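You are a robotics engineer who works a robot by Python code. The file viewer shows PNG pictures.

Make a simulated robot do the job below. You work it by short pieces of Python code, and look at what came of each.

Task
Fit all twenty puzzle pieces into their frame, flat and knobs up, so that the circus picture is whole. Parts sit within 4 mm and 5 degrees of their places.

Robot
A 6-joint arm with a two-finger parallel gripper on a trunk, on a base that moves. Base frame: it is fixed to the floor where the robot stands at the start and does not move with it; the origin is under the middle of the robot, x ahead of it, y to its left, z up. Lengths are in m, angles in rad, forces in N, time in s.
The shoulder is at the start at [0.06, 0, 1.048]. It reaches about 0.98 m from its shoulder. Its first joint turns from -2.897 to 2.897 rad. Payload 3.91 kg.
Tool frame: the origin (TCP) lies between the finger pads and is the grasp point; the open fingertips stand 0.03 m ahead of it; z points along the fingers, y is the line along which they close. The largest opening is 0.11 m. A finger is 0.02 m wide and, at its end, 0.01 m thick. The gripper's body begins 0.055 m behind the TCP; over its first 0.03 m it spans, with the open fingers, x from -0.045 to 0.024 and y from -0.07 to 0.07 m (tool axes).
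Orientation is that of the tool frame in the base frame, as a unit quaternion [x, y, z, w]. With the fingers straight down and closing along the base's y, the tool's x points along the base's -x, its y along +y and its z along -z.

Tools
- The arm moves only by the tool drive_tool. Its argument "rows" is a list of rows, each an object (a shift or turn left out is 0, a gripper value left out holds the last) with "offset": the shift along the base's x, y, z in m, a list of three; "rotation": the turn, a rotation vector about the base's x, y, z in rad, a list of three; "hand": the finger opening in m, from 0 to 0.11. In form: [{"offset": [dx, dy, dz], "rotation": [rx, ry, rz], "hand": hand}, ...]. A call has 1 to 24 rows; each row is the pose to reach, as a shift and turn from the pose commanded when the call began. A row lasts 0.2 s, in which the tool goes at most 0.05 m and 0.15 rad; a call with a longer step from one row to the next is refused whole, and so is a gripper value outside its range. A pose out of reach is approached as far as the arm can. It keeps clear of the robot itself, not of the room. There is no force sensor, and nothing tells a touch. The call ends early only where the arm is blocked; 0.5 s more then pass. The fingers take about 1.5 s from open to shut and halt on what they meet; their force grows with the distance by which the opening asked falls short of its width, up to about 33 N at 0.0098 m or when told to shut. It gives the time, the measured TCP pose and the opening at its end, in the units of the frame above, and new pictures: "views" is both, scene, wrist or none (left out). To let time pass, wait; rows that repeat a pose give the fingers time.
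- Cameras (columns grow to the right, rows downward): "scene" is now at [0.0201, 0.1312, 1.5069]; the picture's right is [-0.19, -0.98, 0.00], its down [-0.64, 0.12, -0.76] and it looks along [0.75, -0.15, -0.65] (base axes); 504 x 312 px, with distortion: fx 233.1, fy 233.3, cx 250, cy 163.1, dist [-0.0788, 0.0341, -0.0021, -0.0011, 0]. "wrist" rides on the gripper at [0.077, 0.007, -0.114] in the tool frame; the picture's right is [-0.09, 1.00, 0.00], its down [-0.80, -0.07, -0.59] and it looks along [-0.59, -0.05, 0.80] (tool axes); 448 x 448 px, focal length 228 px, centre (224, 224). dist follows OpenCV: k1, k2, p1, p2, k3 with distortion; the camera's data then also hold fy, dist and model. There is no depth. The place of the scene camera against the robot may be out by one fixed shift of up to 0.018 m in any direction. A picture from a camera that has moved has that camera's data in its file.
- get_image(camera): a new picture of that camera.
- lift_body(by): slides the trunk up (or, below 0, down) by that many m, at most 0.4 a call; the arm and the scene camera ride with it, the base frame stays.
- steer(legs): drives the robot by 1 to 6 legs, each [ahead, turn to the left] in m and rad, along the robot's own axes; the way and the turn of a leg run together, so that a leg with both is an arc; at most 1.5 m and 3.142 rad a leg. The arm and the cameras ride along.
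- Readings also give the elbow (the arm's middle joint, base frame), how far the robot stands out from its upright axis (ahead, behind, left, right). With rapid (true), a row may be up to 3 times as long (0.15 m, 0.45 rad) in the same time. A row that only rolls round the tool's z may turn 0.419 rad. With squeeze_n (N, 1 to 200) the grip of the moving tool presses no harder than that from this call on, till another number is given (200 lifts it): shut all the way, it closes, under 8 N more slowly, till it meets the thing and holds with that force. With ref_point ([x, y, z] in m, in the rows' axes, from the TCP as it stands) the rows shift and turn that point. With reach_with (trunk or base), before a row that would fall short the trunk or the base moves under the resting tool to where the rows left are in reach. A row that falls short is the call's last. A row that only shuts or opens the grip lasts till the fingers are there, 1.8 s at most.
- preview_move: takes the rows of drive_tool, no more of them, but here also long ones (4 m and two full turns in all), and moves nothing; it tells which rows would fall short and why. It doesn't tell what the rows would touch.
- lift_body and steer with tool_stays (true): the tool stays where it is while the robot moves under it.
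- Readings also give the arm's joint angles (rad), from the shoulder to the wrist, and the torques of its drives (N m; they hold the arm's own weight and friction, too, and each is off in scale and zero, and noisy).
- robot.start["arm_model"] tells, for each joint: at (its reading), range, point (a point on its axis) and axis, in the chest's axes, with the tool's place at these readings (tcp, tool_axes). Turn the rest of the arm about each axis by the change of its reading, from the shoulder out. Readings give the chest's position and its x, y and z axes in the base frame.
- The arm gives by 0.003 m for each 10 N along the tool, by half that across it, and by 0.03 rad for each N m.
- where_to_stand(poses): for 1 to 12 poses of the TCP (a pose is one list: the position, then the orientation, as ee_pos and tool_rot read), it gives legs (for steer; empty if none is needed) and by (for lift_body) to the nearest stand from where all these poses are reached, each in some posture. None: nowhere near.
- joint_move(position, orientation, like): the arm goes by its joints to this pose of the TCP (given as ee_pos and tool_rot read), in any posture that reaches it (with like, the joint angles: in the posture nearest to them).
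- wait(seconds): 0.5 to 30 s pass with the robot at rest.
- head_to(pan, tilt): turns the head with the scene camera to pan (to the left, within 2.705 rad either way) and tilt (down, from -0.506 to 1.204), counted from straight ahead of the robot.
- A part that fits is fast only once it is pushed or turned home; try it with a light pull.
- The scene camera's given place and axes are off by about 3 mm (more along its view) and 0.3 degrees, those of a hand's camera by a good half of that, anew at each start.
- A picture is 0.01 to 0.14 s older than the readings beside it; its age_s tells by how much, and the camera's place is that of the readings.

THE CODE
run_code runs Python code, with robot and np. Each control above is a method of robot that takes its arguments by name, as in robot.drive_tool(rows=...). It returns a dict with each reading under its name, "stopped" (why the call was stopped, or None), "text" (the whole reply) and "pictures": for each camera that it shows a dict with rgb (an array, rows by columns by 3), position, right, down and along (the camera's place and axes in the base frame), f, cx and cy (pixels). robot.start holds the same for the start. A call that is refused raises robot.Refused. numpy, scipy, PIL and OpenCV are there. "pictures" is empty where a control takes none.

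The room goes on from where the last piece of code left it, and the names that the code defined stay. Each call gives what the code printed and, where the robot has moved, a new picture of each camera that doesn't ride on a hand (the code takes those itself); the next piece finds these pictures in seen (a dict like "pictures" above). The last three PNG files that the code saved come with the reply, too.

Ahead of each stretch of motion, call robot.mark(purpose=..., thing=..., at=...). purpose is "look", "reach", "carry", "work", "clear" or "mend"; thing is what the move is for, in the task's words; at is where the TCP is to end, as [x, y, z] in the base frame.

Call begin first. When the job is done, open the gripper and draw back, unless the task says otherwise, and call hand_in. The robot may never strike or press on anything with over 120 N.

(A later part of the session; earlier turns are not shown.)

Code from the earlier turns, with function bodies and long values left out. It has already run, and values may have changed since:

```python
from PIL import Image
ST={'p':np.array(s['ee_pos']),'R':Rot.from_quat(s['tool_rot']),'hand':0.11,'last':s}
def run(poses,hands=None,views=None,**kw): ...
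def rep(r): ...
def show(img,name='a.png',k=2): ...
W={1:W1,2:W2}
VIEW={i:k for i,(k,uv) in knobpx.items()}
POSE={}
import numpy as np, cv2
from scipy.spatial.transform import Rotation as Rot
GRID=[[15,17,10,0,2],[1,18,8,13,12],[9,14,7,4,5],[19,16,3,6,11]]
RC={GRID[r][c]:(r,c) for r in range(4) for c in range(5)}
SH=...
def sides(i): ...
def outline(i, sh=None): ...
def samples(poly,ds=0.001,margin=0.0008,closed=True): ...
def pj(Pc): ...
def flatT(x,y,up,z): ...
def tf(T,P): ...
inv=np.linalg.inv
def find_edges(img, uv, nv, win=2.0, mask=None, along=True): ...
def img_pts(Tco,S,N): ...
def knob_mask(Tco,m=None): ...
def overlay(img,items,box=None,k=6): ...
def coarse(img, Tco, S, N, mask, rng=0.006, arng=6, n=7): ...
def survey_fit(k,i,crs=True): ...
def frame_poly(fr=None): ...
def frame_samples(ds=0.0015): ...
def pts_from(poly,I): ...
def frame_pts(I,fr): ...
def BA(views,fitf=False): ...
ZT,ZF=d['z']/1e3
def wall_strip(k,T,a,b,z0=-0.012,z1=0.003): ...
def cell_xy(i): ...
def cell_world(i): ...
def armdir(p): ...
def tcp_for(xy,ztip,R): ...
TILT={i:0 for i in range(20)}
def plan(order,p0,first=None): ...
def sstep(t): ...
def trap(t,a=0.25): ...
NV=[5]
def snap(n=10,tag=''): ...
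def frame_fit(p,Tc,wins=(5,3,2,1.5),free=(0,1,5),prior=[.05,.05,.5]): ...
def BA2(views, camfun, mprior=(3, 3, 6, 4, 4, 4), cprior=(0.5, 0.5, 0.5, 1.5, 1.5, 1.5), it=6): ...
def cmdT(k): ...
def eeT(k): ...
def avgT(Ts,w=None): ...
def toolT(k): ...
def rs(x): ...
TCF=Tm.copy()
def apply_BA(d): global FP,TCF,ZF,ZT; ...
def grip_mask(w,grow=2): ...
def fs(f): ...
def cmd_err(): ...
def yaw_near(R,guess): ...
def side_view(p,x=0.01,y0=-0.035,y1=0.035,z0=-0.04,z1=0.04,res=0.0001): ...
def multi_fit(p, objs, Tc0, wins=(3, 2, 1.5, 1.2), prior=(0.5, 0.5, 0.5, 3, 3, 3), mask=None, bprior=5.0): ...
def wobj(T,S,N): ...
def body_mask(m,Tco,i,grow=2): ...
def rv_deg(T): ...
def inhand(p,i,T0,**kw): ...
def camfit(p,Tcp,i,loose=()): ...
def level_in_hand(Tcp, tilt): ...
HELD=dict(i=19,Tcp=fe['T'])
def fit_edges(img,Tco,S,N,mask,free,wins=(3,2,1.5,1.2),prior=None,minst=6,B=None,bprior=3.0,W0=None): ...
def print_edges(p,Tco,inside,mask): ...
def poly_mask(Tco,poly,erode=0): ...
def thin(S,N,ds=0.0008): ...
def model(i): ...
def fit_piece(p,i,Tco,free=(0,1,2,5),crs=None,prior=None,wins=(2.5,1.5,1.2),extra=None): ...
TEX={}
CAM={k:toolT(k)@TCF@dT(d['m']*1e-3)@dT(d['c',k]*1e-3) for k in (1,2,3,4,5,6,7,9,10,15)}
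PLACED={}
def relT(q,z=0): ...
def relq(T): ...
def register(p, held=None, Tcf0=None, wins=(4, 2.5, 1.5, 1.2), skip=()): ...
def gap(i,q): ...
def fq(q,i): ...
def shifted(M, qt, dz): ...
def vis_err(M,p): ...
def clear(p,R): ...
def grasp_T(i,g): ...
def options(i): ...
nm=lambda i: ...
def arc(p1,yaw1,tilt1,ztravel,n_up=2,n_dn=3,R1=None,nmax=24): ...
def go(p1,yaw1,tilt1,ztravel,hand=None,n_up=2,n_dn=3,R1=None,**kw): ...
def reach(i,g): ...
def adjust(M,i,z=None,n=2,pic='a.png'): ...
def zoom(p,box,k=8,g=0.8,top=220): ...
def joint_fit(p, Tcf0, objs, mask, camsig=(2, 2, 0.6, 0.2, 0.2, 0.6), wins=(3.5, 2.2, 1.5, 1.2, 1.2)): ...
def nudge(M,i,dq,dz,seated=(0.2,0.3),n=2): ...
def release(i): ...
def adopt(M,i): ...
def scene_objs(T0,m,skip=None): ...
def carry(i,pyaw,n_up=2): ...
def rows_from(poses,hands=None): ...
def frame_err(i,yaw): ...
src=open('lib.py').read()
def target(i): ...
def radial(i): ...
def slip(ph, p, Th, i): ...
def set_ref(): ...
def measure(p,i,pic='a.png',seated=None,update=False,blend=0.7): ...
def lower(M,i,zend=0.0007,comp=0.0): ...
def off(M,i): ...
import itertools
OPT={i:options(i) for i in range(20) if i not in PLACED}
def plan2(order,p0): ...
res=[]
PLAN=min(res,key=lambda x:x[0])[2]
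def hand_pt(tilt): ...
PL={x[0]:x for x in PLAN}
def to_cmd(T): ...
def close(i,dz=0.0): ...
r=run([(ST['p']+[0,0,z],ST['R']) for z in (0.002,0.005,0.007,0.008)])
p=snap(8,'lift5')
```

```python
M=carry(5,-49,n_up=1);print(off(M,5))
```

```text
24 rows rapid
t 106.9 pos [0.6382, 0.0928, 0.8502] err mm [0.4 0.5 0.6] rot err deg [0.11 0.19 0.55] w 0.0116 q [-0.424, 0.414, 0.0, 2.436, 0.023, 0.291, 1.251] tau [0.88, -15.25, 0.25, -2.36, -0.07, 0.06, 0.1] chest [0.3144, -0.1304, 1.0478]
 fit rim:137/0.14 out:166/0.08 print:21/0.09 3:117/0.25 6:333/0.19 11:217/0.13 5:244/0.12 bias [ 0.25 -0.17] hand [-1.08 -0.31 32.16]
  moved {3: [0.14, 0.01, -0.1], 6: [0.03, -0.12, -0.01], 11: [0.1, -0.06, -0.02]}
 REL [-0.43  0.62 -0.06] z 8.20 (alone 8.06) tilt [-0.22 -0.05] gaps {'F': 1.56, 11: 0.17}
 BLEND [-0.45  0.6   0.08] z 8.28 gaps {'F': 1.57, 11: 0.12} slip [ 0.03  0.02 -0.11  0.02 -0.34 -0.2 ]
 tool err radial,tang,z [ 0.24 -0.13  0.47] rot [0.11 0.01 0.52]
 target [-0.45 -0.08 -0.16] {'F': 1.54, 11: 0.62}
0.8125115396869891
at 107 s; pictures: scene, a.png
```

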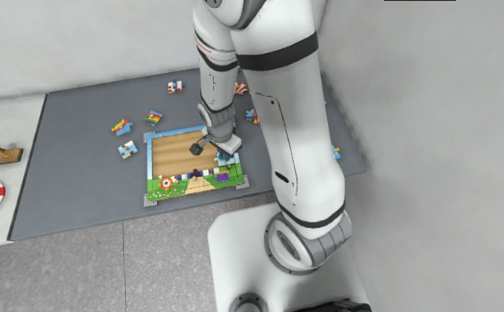

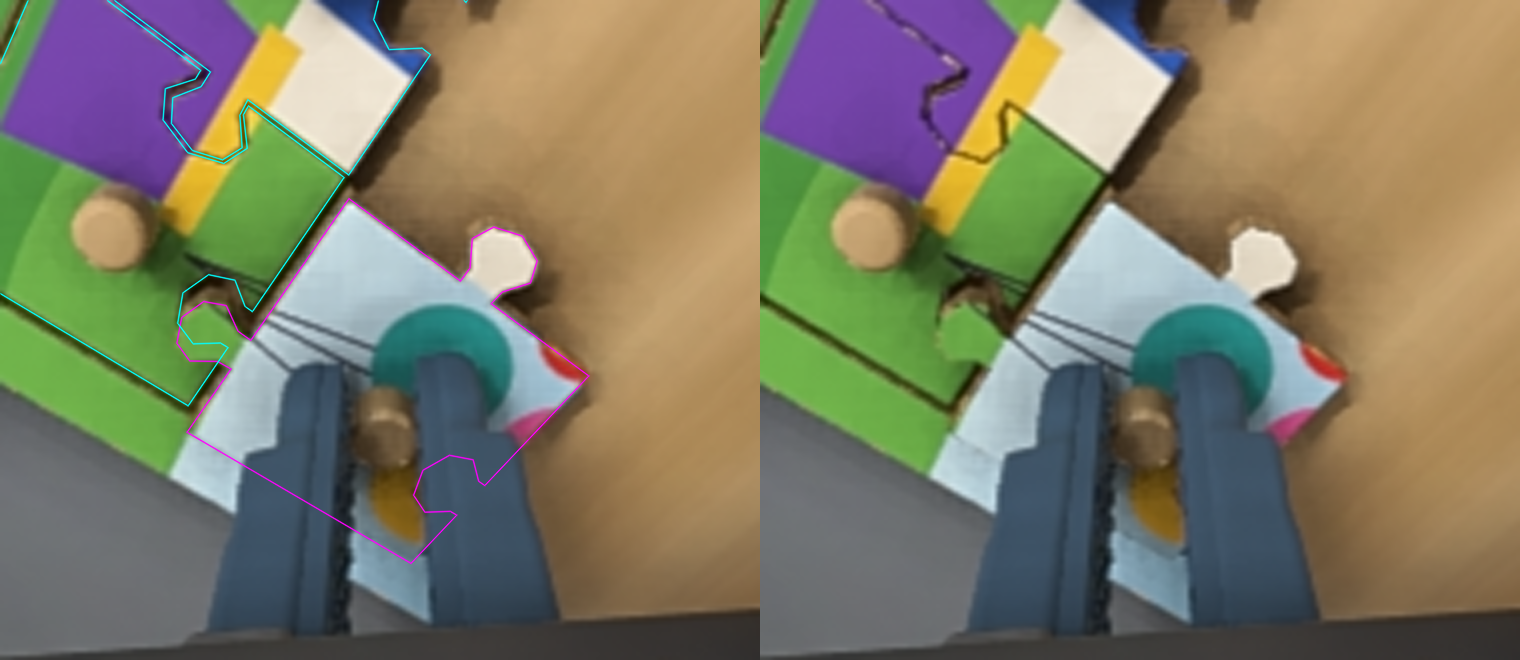

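```python
def seg_labels(i):
    L=[]
    for t,k in sides(i):
        if t: n='T' if t>0 else 'B';L+=['e']+[n+str(j) for j in (0,1,2,3,3,2,1,0)]+['e']
        else: L+=['e']
    return np.array(L)
acc={}
views=[(k,int(p['tag'][5:].rstrip('b'))) for k,p in W.items() if str(p.get('tag','')).startswith('grasp') and k!=11]
for k,i in views+[(VIEW[i],i) for i in range(20)]:
    pp=W[k];T0=inv(CAM[k] if k in CAM else toolT(k)@TCF)@flatT(*POSE[i],ZT)
    ff=fit_piece(pp,i,T0,crs=(0.004,3,5),prior=[0,0,.3,0]);T=ff['T']
    S,N,I=samples(outline(i),0.0005,0.0007);uv,nv=img_pts(T,S,N);o,st=find_edges(pp['rgbf'],uv,nv,1.3,knob_mask(T,grip_mask(pp['width'])))
    sc_=((pj(tf(T,S+1e-3*N))-uv)*nv).sum(1);lab=seg_labels(i)[I[:,0].astype(int)]
    for l in np.unique(lab):
        m_=(lab==l)&(st>12)
        if m_.sum(): acc.setdefault((k>6,l),[]).extend((o/sc_)[m_])
for kk in sorted(acc): print(kk,len(acc[kk]),round(float(np.median(acc[kk])),2),round(float(np.std(acc[kk])),2))
```

```text
(False, np.str_('B0')) 55 -0.1 0.38
(False, np.str_('B1')) 440 -0.1 0.28
(False, np.str_('B2')) 372 0.03 0.35
(False, np.str_('B3')) 518 0.07 0.3
(False, np.str_('T0')) 167 0.07 0.31
(False, np.str_('T1')) 436 0.1 0.28
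(False, np.str_('T2')) 268 0.1 0.27
(False, np.str_('T3')) 429 0.08 0.24
(False, np.str_('e')) 6404 0.05 0.26
(True, np.str_('B0')) 10 -0.17 0.17
(True, np.str_('B1')) 77 -0.23 0.16
(True, np.str_('B2')) 64 -0.17 0.21
(True, np.str_('B3')) 84 -0.08 0.32
(True, np.str_('T0')) 33 -0.01 0.16
(True, np.str_('T1')) 94 -0.04 0.18
(True, np.str_('T2')) 60 0.08 0.28
(True, np.str_('T3')) 96 -0.02 0.21
(True, np.str_('e')) 1334 -0.08 0.25
at 107 s; pictures: none, as the robot has not moved
```

```python
SH['blank']=np.array([[4.5,0],[4.55,1.4],[7.62,5.5],[5.65,9.9],[0,11.95]])
def target(i):
    from scipy.optimize import minimize
    q0=np.r_[cell_xy(i),0];sc=np.array([1e-3,1e-3,1/70])
    def c(x):
        g=gap(i,q0+x*sc);return (x*x).sum()+8*sum(max(0,0.8-v)**2 for k,v in g.items())
    if c(np.zeros(3))==0: return q0
    return q0+minimize(c,np.zeros(3),method='Nelder-Mead',options=dict(initial_simplex=np.vstack([np.zeros(3),0.2*np.eye(3)]),xatol=.02,fatol=1e-3)).x*sc
print(gap(5,M['q']),gap(5,target(5)))
M=lower(M,5)
```

```text
{'F': np.float64(1.5677561488172675), 11: 0.38605581816132695} {'F': np.float64(1.5222927201865022), 11: 0.741196687283049}
 aim [-0.44  0.12 -0.15]
t 107.9 pos [0.6389, 0.0925, 0.8435] err mm [1.6 0.4 1.5] rot err deg [0.21 0.16 0.06] w 0.0116 q [-0.424, 0.435, 0.0, 2.44, 0.023, 0.269, 1.258] tau [1.02, -15.39, 0.43, -1.54, -0.02, -0.01, 0.05] chest [0.3143, -0.1306, 1.0478]
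 fit rim:131/0.13 out:158/0.09 print:27/0.07 3:113/0.29 6:319/0.18 11:201/0.16 5:242/0.12 bias [ 0.27 -0.16] hand [-0.93 -0.36 32.07]
  moved {3: [0.07, 0.01, -0.11], 6: [0.11, -0.04, 0.04], 11: [0.06, -0.05, 0.02]}
 REL [-0.42 -0.12 -0.58] z 1.20 (alone 1.02) tilt [0.12 0.02] gaps {'F': 1.3, 11: 0.53}
 BLEND [-0.38 -0.04 -0.42] z 1.21 gaps {'F': 1.34, 11: 0.65} slip [-0.06 -0.12 -0.01 -0.01 -0.04 -0.23]
 tool err radial,tang,z [ 0.11 -0.19  0.95] rot [0.15 0.05 0.26]
at 108 s; pictures: scene, a.png
```

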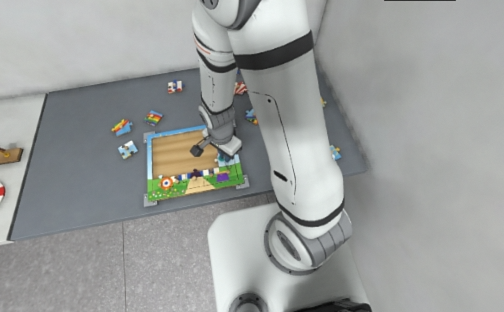

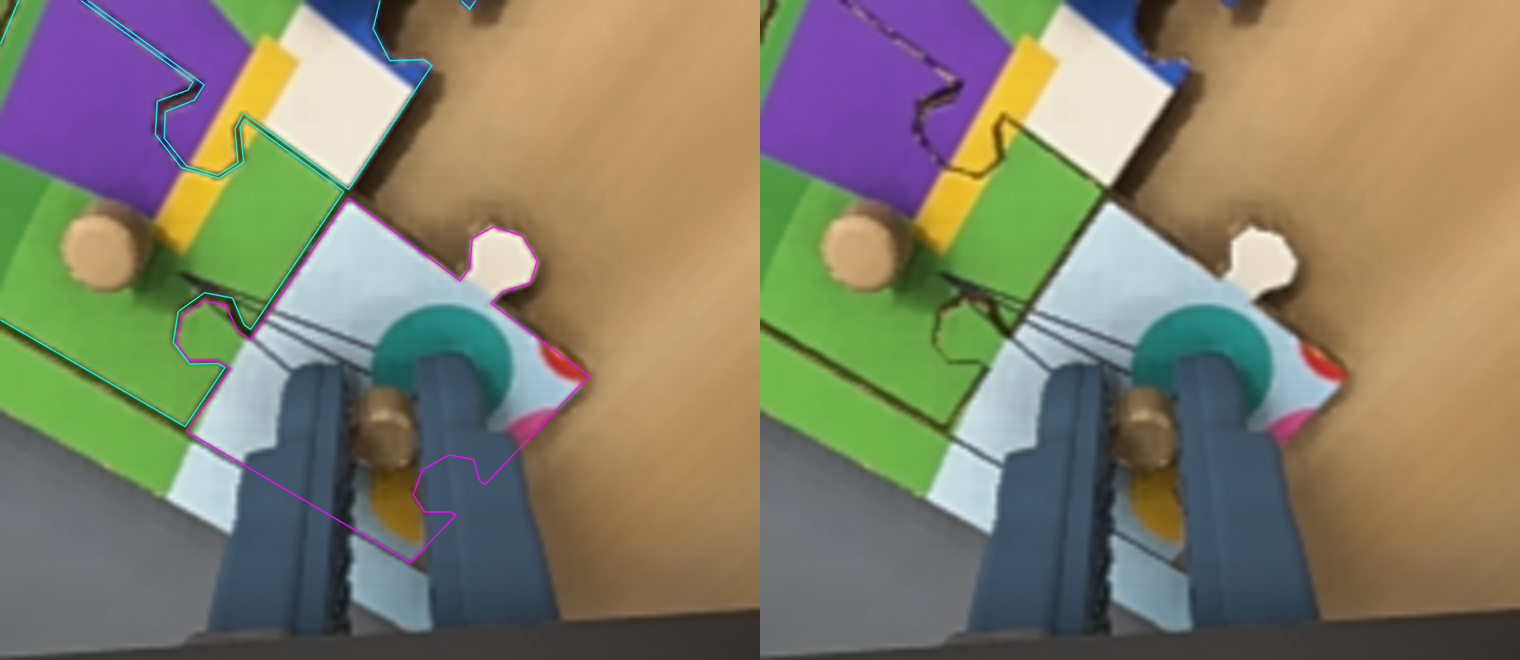

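```python
def fetch(i):
    _,g,pl,_=PL[i]
    reach(i,g);e=HELD['off'];assert np.abs(e[:2]).max()<3.5 and abs(e[2])<1.6,e
    dz=-e[2]*1e-3 if (e[2]>0.65 or e[2]<-0.85) else 0.0
    close(i,dz);assert HELD['off'][2]<0.75,HELD['off']
    M=carry(i,pl);print(' off',round(off(M,i),2));return M
def state(): print({j:fq(q,j).tolist() for j,q in PLACED.items()})
M=release(5);state()
M=fetch(4)
```

```text
released t 108.5 w 0.0243
 fit rim:138/0.14 out:157/0.10 print:28/0.08 3:116/0.27 6:318/0.18 11:201/0.15 5:249/0.12 bias [ 0.24 -0.13] hand [-1.12 -0.38 32.64]
  moved {3: [0.04, -0.0, -0.11], 6: [0.04, -0.04, 0.03], 11: [0.04, -0.05, -0.01]}
 REL [-0.26 -0.22 -0.54] z 0.03 (alone 0.34) tilt [-0.1  -0.14] gaps {'F': 1.17, 11: 0.51}
{19: [-0.31, 0.14, -0.01], 16: [-0.2, -0.06, -0.01], 3: [-0.08, 0.14, -0.42], 6: [-0.33, 0.65, 0.13], 11: [-0.8, 0.23, -0.1], 5: [-0.26, -0.22, -0.54]}
16 rows 
t 112.0 pos [0.9607, 0.3264, 0.837] err mm [ 0.5  0.  -0.4] rot err deg [0.05 0.04 0.2 ] w 0.0243 q [-0.408, 1.18, 0.0, 0.829, -0.002, 1.133, 2.236] tau [0.91, -31.08, 0.35, -6.67, -0.05, -0.05, 0.01] chest [0.3145, -0.1304, 1.0478]
 open: n 195 inl 0.93 mad 0.21 bias -0.04 off [-1.21 -0.59  0.76] sd [0.16 0.07 0.32 0.2  0.06]
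 closed t 114.2 w 0.0112
 held: n 196 inl 0.86 mad 0.12 bias 0.00 off [-1.08  0.05 -1.16] turn [ 0.   -0.    0.09]
24 rows rapid
t 119.2 pos [0.6238, 0.1436, 0.85] err mm [-1.1 -0.   1.9] rot err deg [0.05 0.05 0.16] w 0.0114 q [-0.56, 0.445, 0.0, 2.367, 0.007, 0.33, -0.785] tau [1.48, -15.61, 0.46, -2.24, -0.05, 0.03, 0.13] chest [0.3144, -0.1305, 1.0478]
 fit rim:313/0.18 out:261/0.10 print:104/0.05 3:235/0.14 6:287/0.18 11:270/0.18 5:288/0.14 4:202/0.15 bias [ 0.02 -0.23] hand [-1.09 -0.3  34.12]
  moved {3: [0.04, -0.05, 0.19], 6: [0.02, -0.08, 0.19], 11: [-0.06, -0.09, -0.02], 5: [0.11, 0.04, -0.09]}
 REL [-0.02 -0.01  0.46] z 5.39 (alone 5.78) tilt [-0.63 -0.07] gaps {'F': 43.18, 6: 0.25, 5: 0.46}
 SLIPPED? [-0.01  0.04 -3.58  0.15 -0.65  0.77]
 tool err radial,tang,z [-1.03 -0.76  1.1 ] rot [-0.01  0.09  0.04]
 target [-0.15  0.33 -0.06] {'F': 43.52, 6: 0.74, 5: 0.8}
 off 0.64
at 119 s; pictures: scene, c.png, b.png, a.png
```

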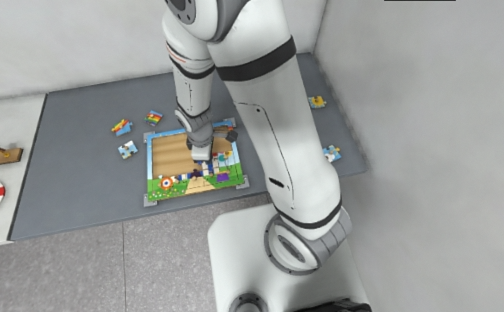

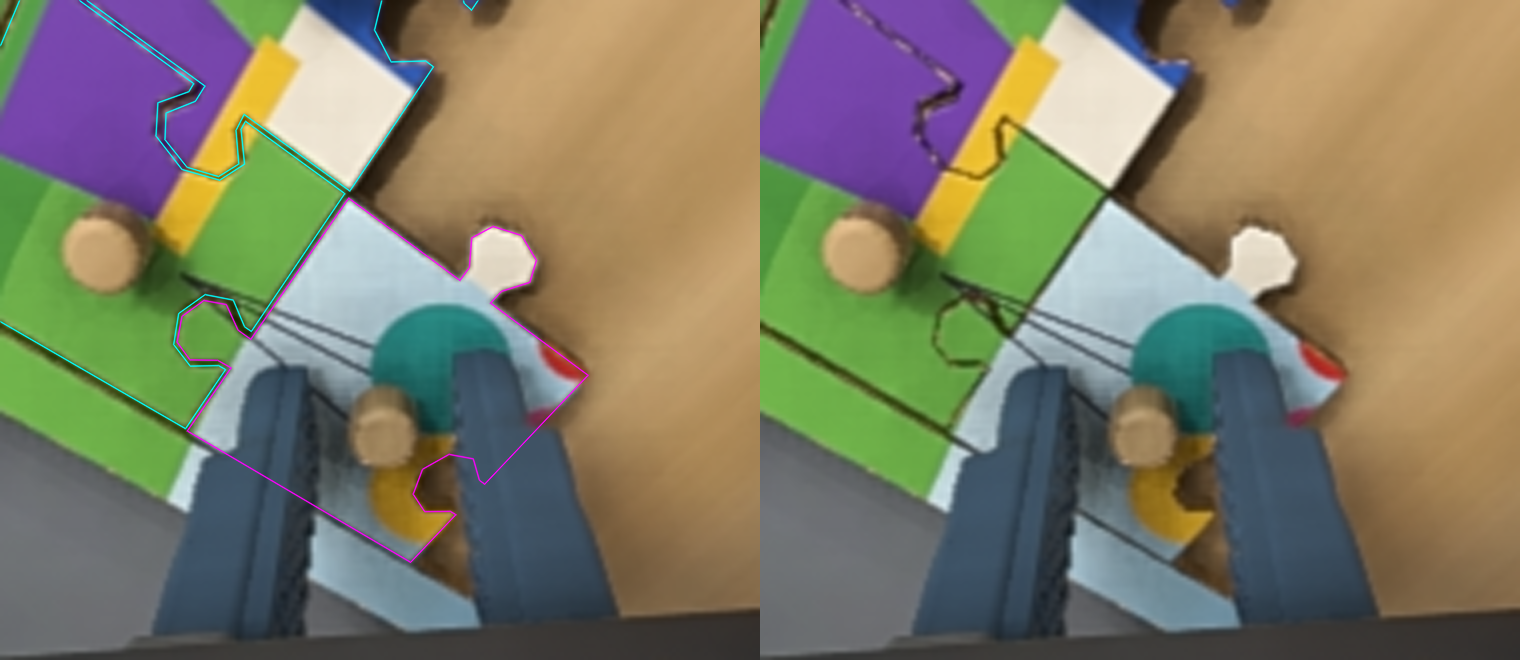

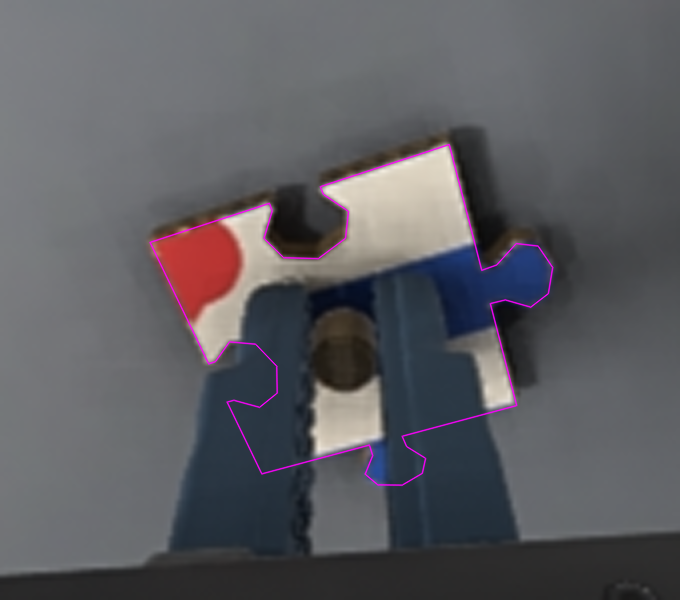

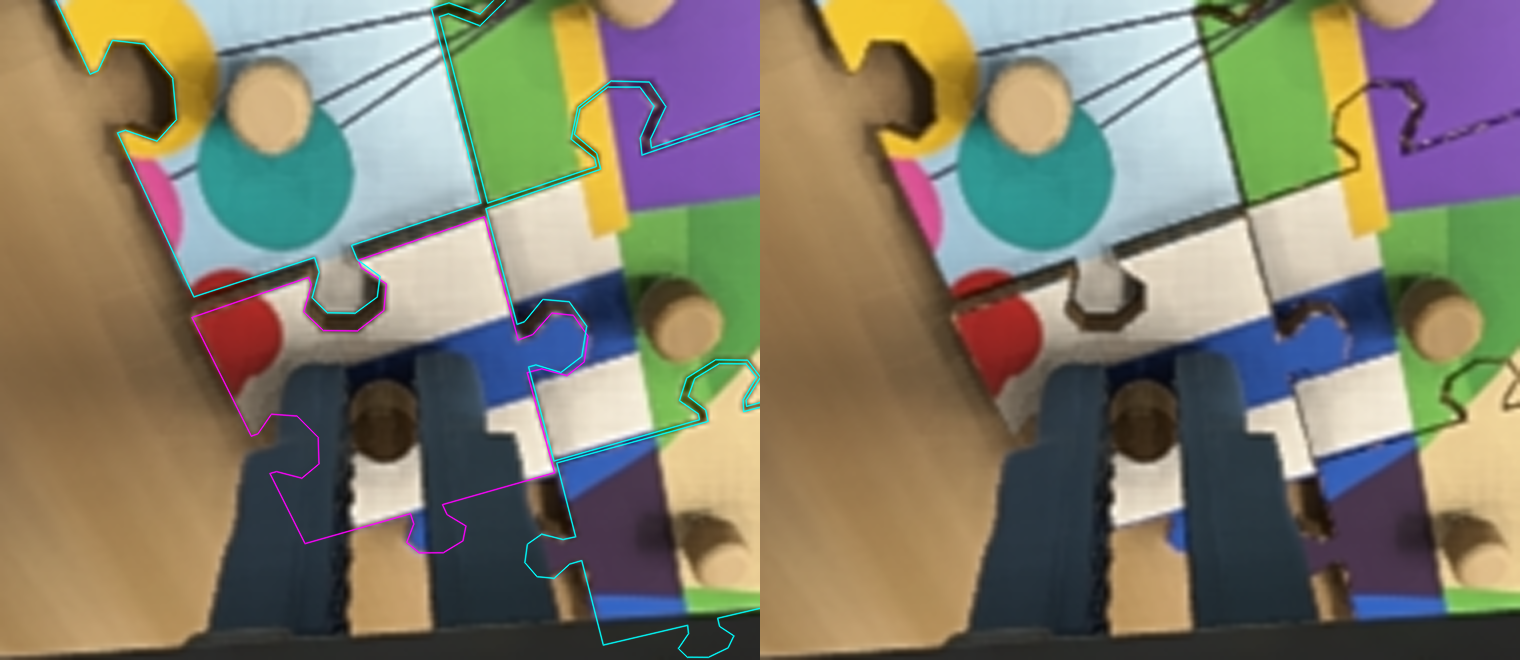

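```python
p=snap(8,'chk4');M2=measure(p,4);print(robot.get_image(camera='wrist')['text'])
```

```text
fit rim:313/0.17 out:261/0.09 print:104/0.05 3:235/0.13 6:287/0.18 11:270/0.18 5:288/0.15 4:203/0.15 bias [ 0.01 -0.23] hand [-1.08 -0.29 34.09]
  moved {3: [0.02, -0.04, 0.06], 6: [0.02, -0.04, 0.04], 11: [0.01, -0.03, -0.0], 5: [0.02, -0.02, -0.01]}
 REL [ 0.01 -0.05  0.46] z 5.43 (alone 5.10) tilt [-0.63 -0.07] gaps {'F': 43.14, 6: 0.2, 5: 0.5}
 SLIPPED? [ 0.    0.04 -3.55  0.15 -0.64  0.78]
taken
at 119 s; pictures: a.png
```

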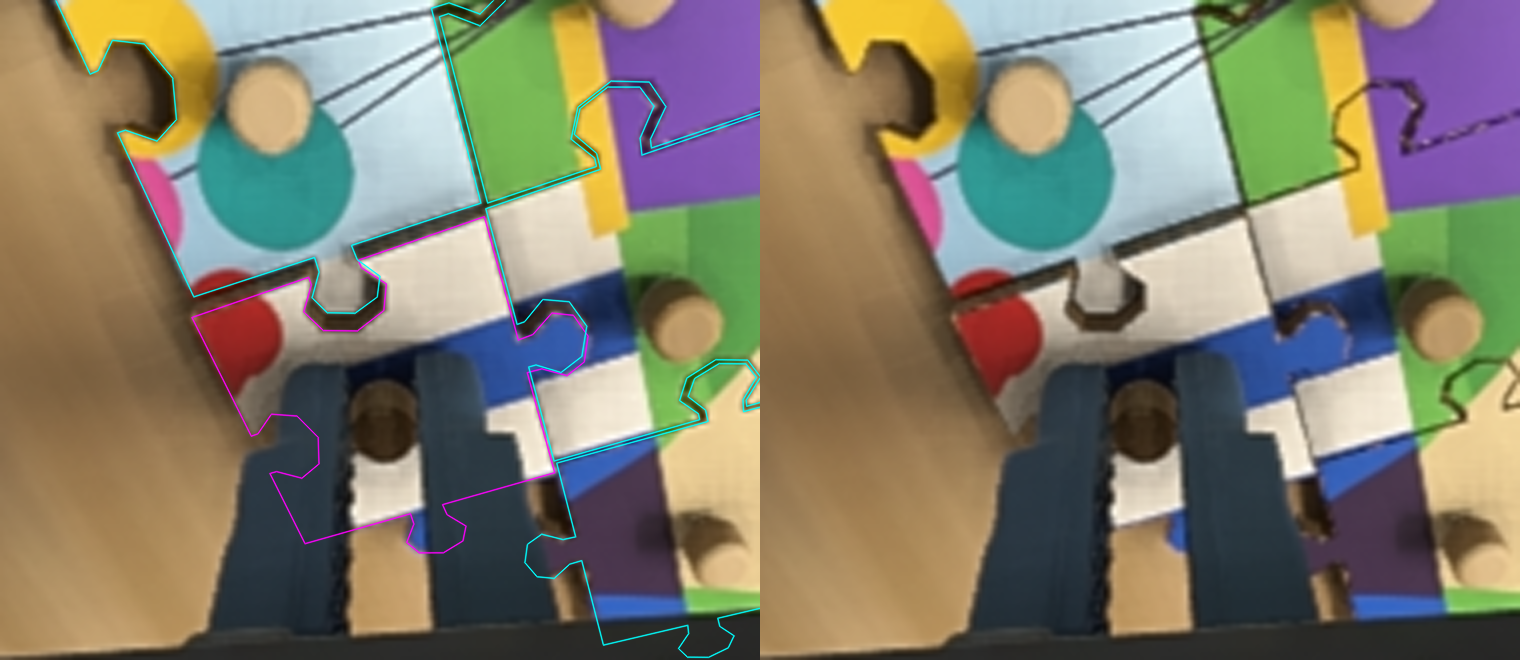

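```python
M=M2;HELD['Tcp']=M['Tcp'];HELD['zs']=[(TCF@M['Tcp'])[2,3]];set_ref()
def lower(M,i,zend=0.0003,comp=0.0):
    qt=target(i);z=M['T'][2,3];dz=zend-z;print(' aim',fq(qt,i))
    ps=[shifted(M,qt-radial(i)*comp*1e-3,f_*dz) for f_ in (0.05,0.35,0.75,0.97,1.0)]
    r=run(ps);rep(r)
    p=snap(12,'seat%d'%i);M=measure(p,i);vis_err(M,p);HELD['Tcp']=M['Tcp'];return M
M=lower(M,4)
```

```text
aim [-0.15  0.33 -0.06]
t 120.3 pos [0.6242, 0.1433, 0.8443] err mm [-1.  -0.6  1.3] rot err deg [0.05 0.05 0.04] w 0.0114 q [-0.562, 0.461, 0.0, 2.367, 0.005, 0.312, -0.773] tau [0.84, -16.25, 0.09, -1.76, 0.05, 0.07, 0.03] chest [0.3142, -0.1306, 1.0479]
 fit rim:298/0.20 out:246/0.12 print:95/0.04 3:196/0.11 6:289/0.16 11:266/0.18 5:281/0.15 4:203/0.10 bias [ 0.03 -0.24] hand [-1.02 -0.26 33.62]
  moved {3: [0.01, 0.01, 0.1], 6: [0.14, -0.26, -0.03], 11: [0.05, 0.05, 0.07], 5: [-0.01, 0.05, -0.02]}
 REL [ 0.1   0.07 -0.06] z 0.33 (alone 0.03) tilt [-0.36  0.04] gaps {'F': 43.26, 6: 0.42, 5: 0.64}
 BLEND [ 0.06  0.1  -0.05] z -0.00 gaps {'F': 43.29, 6: 0.46, 5: 0.68} slip [ 0.06 -0.05  0.47 -0.13  0.26 -0.01]
 tool err radial,tang,z [-1.36 -0.81  0.66] rot [0.02 0.07 0.05]
at 120 s; pictures: scene, a.png
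```

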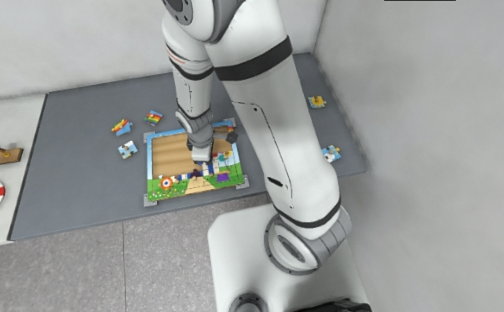

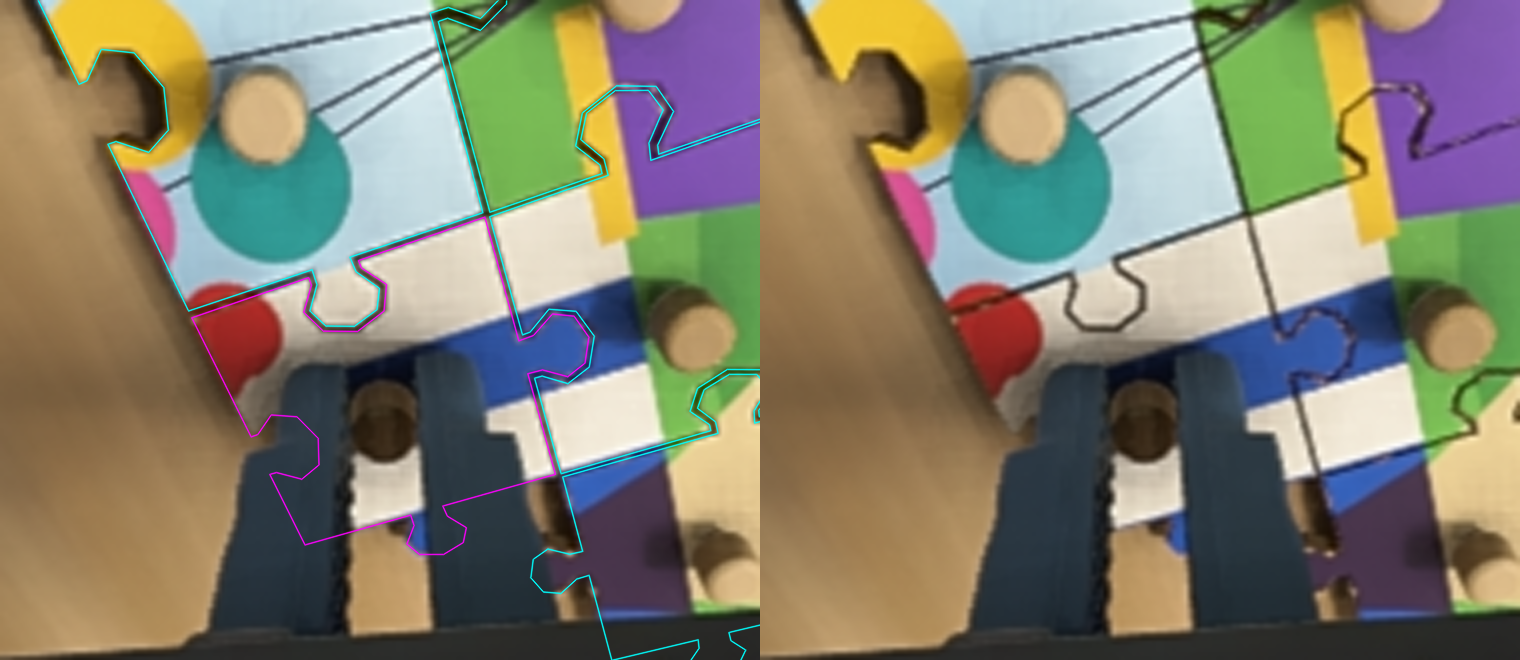

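```python
SQ=3;HOV=0.0092
def close(i,dz=0.0):
    HELD.pop('ref',None);z0=(TCF@HELD['Tcp'])[2,3]
    pz=(ST['p']+[0,0,dz],ST['R'])
    r=run([pz,pz] if dz else [pz],[None,0.0] if dz else [0.0],squeeze_n=SQ);print(' closed t',r['time'],'w',r['width']);assert 0.0095<r['width']<0.0128
    p=snap(10,'held%d'%i);T=TCF@HELD['Tcp'];T[1,3]=-0.0003;T[2,3]+=dz
    f=fit_piece(p,i,inv(TCF)@T,prior=[0,0,0.3,0]);e=((TCF@f['T'])[:3,3]-hand_pt(TILT[i]))*1000
    print(' held:',fs(f),'off',e.round(2),'turn',rv_deg(inv(HELD['Tcp'])@f['T']));z1=(TCF@f['T'])[2,3];HELD.update(Tcp=f['T'],off=e,zs=[z1] if (dz or abs(z1-z0)>0.0007) else [z0-0.0002,z1])
    Image.fromarray(overlay(p['rgbf'],[(pj(tf(f['T'],outline(i))),(255,0,255),'poly')],box=(140,110,310,260),k=4)).save('b.png');set_ref();return f
M=release(4);state()
f=reach(7,0)
show(W[NV[0]]['rgb'],'a.png',2)
```

```text
released t 121.1 w 0.0245
 fit rim:298/0.19 out:245/0.14 print:94/0.05 3:151/0.09 6:284/0.17 11:265/0.17 5:281/0.15 4:197/0.14 bias [ 0.04 -0.24] hand [-1.06 -0.2  33.56]
  moved {3: [0.02, -0.02, 0.06], 6: [0.13, -0.27, -0.03], 11: [0.05, 0.04, 0.04], 5: [-0.02, 0.05, -0.02]}
 REL [-0.01  0.08  0.05] z 0.02 (alone 0.14) tilt [-0.14  0.07] gaps {'F': 43.27, 6: 0.7, 5: 0.68}
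{19: [-0.31, 0.14, -0.01], 16: [-0.2, -0.06, -0.01], 3: [-0.02, 0.06, -0.17], 6: [-0.18, 0.3, 0.29], 11: [-0.81, 0.18, -0.08], 5: [-0.18, -0.13, -0.65], 4: [-0.01, 0.08, 0.05]}
18 rows 
t 125.2 pos [1.0619, 0.0984, 0.8403] err mm [-0.9  0.   1.7] rot err deg [-0.21  0.09  0.45] w 0.0245 q [-0.066, 1.012, 0.0, 1.19, -0.021, 0.733, 0.07] tau [0.66, -28.47, 0.73, -6.39, -0.07, -0.11, 0.14] chest [0.3145, -0.1304, 1.0478]
 open: n 165 inl 0.91 mad 0.16 bias -0.12 off [-0.75  1.11  0.22] sd [0.1  0.23 0.32 0.28 0.07]
at 125 s; pictures: scene, c.png, b.png, a.png
```

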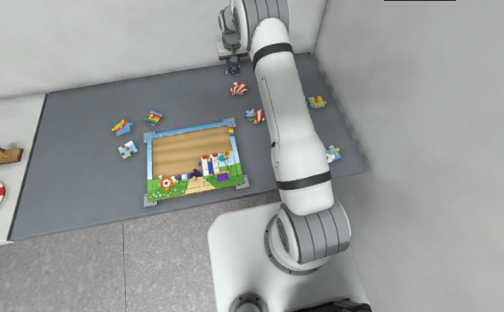

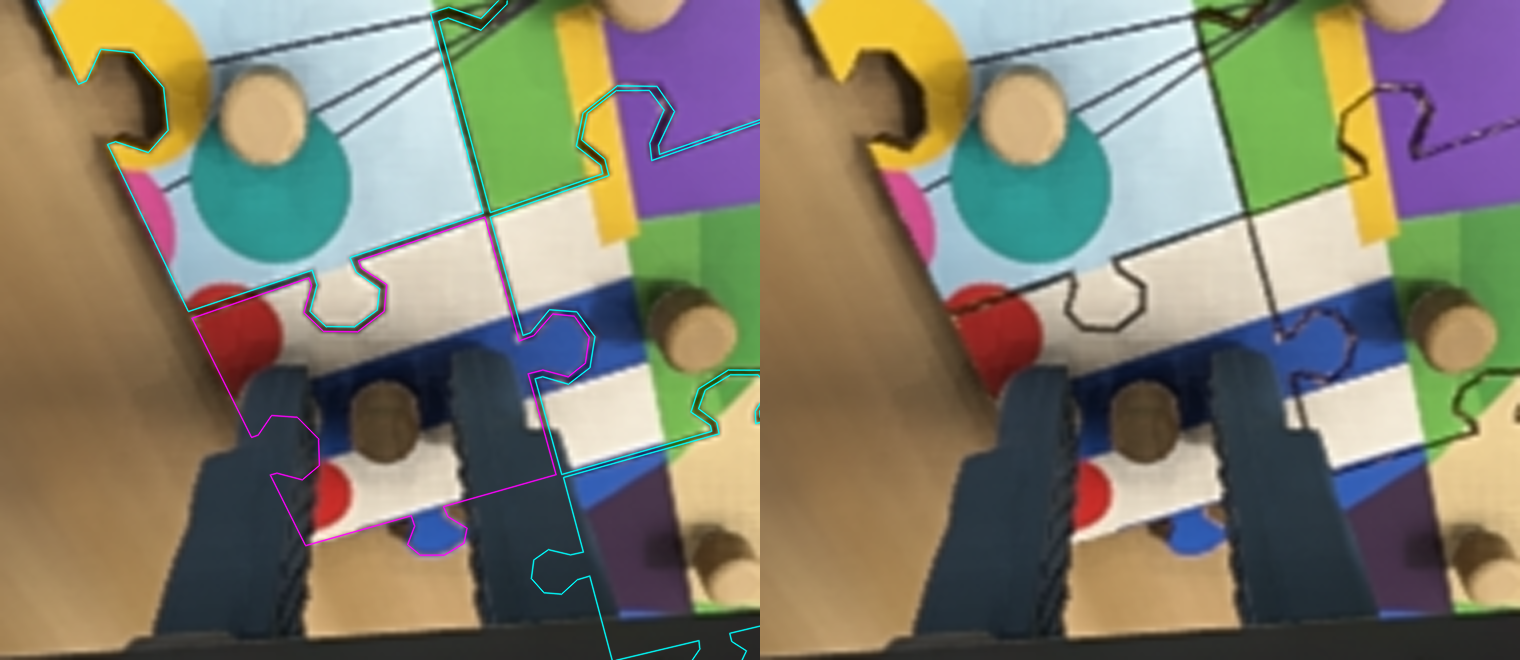

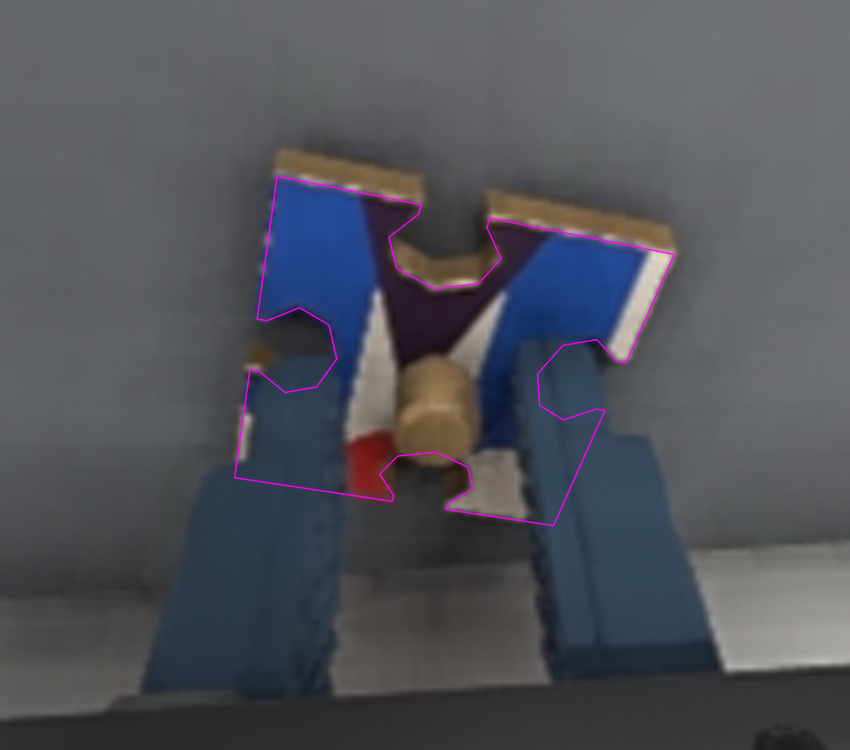

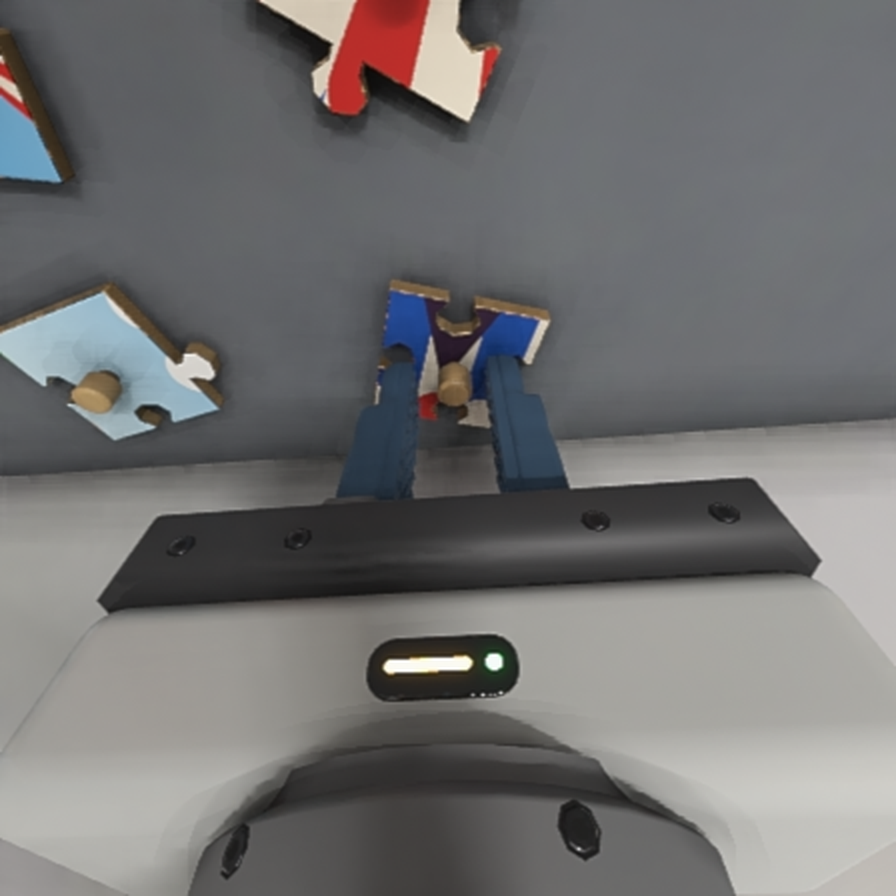

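```python
def add_tex(i,p,T):
    m=knob_mask(T,grip_mask(p['width'],3));a_,b_=print_edges(p,T,poly_mask(T,outline(i),3),m)
    if len(TEX[i][0]) and len(a_):
        k=np.linalg.norm(a_[:,None]-TEX[i][0][None],axis=2).min(1)>0.0012;a_,b_=a_[k],b_[k]
    a_,b_=thin(a_,b_) if len(a_) else (a_,b_)
    TEX[i]=(np.vstack([TEX[i][0],a_]),np.vstack([TEX[i][1],b_]));print(' print edges added',len(a_))
add_tex(7,W[NV[0]],HELD['Tcp'])
f=close(7);assert HELD['off'][2]<0.75
M=carry(7,18);print(off(M,7))
```

```text
print edges added 43
 closed t 126.6 w 0.0108
 held: n 206 inl 0.95 mad 0.15 bias -0.15 off [-0.2  -0.01 -0.41] turn [-0.   -0.    0.27]
19 rows 
t 130.9 pos [0.6087, 0.1954, 0.85] err mm [-0.9 -0.1 -0.8] rot err deg [-0.1  -0.16  0.27] w 0.0108 q [-0.728, 0.442, 0.0, 2.393, -0.635, 0.15, 1.038] tau [0.71, -15.6, 0.55, -2.6, -0.16, -0.15, 0.1] chest [0.3143, -0.1305, 1.0478]
 fit rim:297/0.16 out:214/0.09 print:214/0.07 19:396/0.13 16:309/0.16 3:344/0.16 6:347/0.20 11:157/0.20 5:333/0.10 4:246/0.14 7:204/0.14 bias [ 0.06 -0.19] hand [ 3.81 -0.29 32.5 ]
  moved {19: [-0.01, 0.08, 0.05], 16: [-0.04, -0.15, -0.04], 3: [-0.15, 0.14, -0.1], 6: [-0.06, 0.08, -0.08], 11: [0.06, 0.06, 0.0], 5: [0.07, -0.01, -0.0], 4: [0.02, 0.02, -0.11]}
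 REL [ 0.75 -0.07 -0.03] z 8.56 (alone 8.39) tilt [-0.51  0.15] gaps {'F': 54.97, 3: 0.35, 4: 0.31}
 BLEND [ 0.74  0.03 -0.02] z 8.45 gaps {'F': 55.08, 3: 0.35, 4: 0.35} slip [ 0.01 -0.15  0.15 -0.14 -0.41 -0.02]
 tool err radial,tang,z [-1.34 -0.52  0.09] rot [-0.1 -0.   0.2]
 target [ 0.01  0.01 -0.  ] {'F': 55.07, 3: 0.84, 4: 0.8}
0.7464342537257813
at 131 s; pictures: scene, b.png, a.png
```

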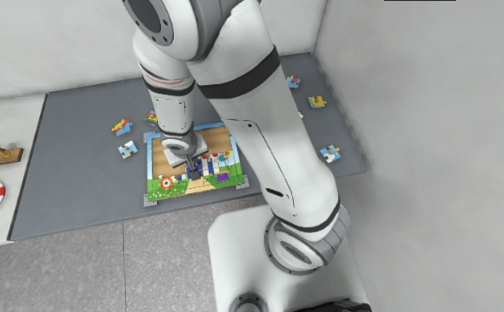

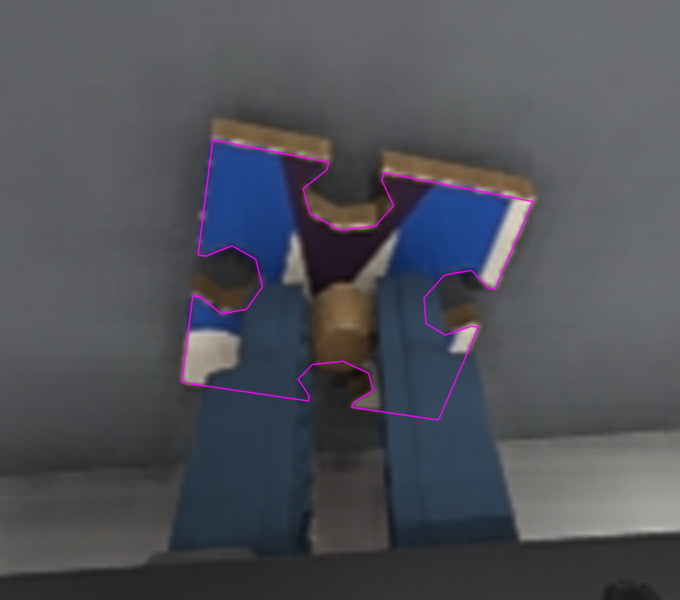

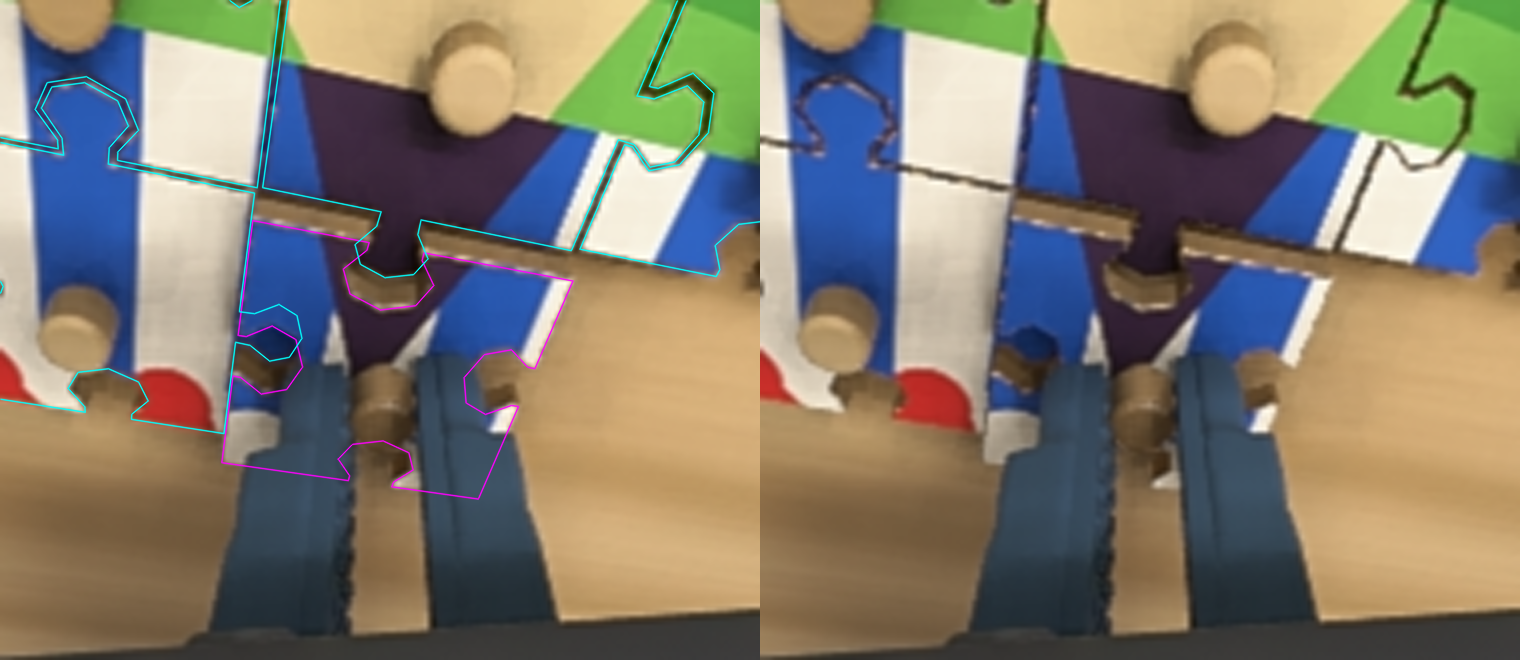

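```python
M=lower(M,7)
```

```text
aim [ 0.01  0.01 -0.  ]
t 132.1 pos [0.6095, 0.1974, 0.8434] err mm [0.1 1.2 0.8] rot err deg [-0.09 -0.16  0.25] w 0.0108 q [-0.733, 0.464, 0.0, 2.393, -0.73, 0.134, 1.138] tau [1.41, -16.46, 0.31, -1.91, -0.02, -0.19, 0.11] chest [0.3143, -0.1304, 1.0478]
 fit rim:275/0.18 out:196/0.11 print:215/0.08 19:372/0.14 16:312/0.16 3:287/0.14 6:344/0.22 11:154/0.18 5:323/0.09 4:243/0.15 7:205/0.27 bias [ 0.09 -0.16] hand [ 4.73 -0.16 31.85]
  moved {19: [-0.05, 0.12, -0.01], 16: [-0.01, 0.05, -0.05], 3: [0.01, -0.38, 0.13], 6: [-0.01, 0.07, -0.0], 11: [0.02, 0.02, -0.01], 5: [-0.0, 0.06, 0.01], 4: [-0.17, -0.08, 0.32]}
 REL [-0.42 -1.58  0.19] z 1.07 (alone 0.87) tilt [-0.18 -0.37] gaps {'F': 53.39, 3: -0.83, 4: -0.69}
 SLIPPED? [ 0.19 -1.18  0.6   0.36 -0.05  0.22]
 tool err radial,tang,z [-1.31  0.26  0.29] rot [-0.12 -0.02  0.17]
at 132 s; pictures: scene, a.png
```

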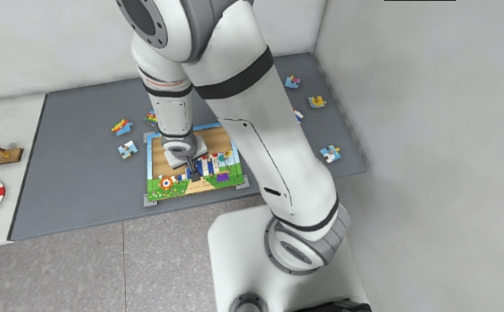

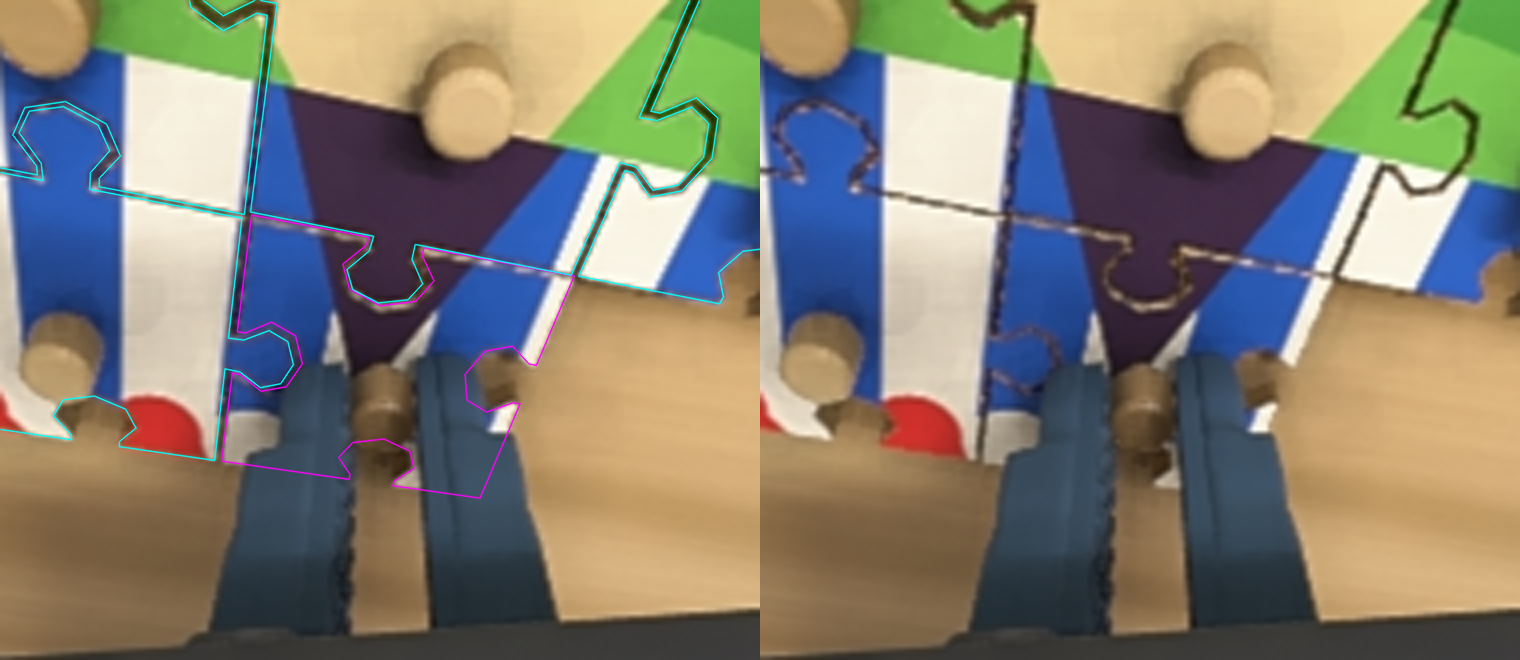

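```python
fe_src=src[src.index('def find_edges'):src.index('def img_pts')].replace('mask=None,along=True)','mask=None,along=True,pol=None)').replace("sc=m*w*pk;","""sc=m*w*pk
    if pol is not None:
        ins=prof[:,:4].mean(1)@np.array([.3,.59,.11],np.float32)
        sc=sc*np.where((g.sum(2)>0)&((pol>0)&(ins>105))[:,None],0.12,1)
    """)
exec(fe_src)
HELD['Tcp']=HELD['ref'].copy();p=W[NV[0]]
print('by the grip pose',fq(relq(inv(M['Tcf'])@HELD['ref']),7))
M=measure(p,7);HELD['Tcp']=M['Tcp']
```

```text
by the grip pose [-0.61 -0.4  -0.02]
 fit rim:275/0.18 out:196/0.11 print:215/0.08 19:372/0.14 16:312/0.16 3:287/0.14 6:343/0.21 11:154/0.19 5:323/0.10 4:243/0.14 7:206/0.28 bias [ 0.09 -0.16] hand [ 4.74 -0.15 31.74]
  moved {19: [-0.05, 0.12, -0.01], 16: [-0.01, 0.05, -0.05], 3: [0.01, -0.38, 0.13], 6: [-0.01, 0.08, 0.0], 11: [0.03, 0.01, -0.01], 5: [-0.0, 0.06, 0.01], 4: [-0.17, -0.06, 0.32]}
 REL [-0.41 -1.61  0.22] z 1.17 (alone 0.84) tilt [-0.29 -0.43] gaps {'F': 53.35, 3: -0.87, 4: -0.7}
 SLIPPED? [ 0.2  -1.21  0.71  0.43 -0.16  0.24]
at 132 s; pictures: a.png
```

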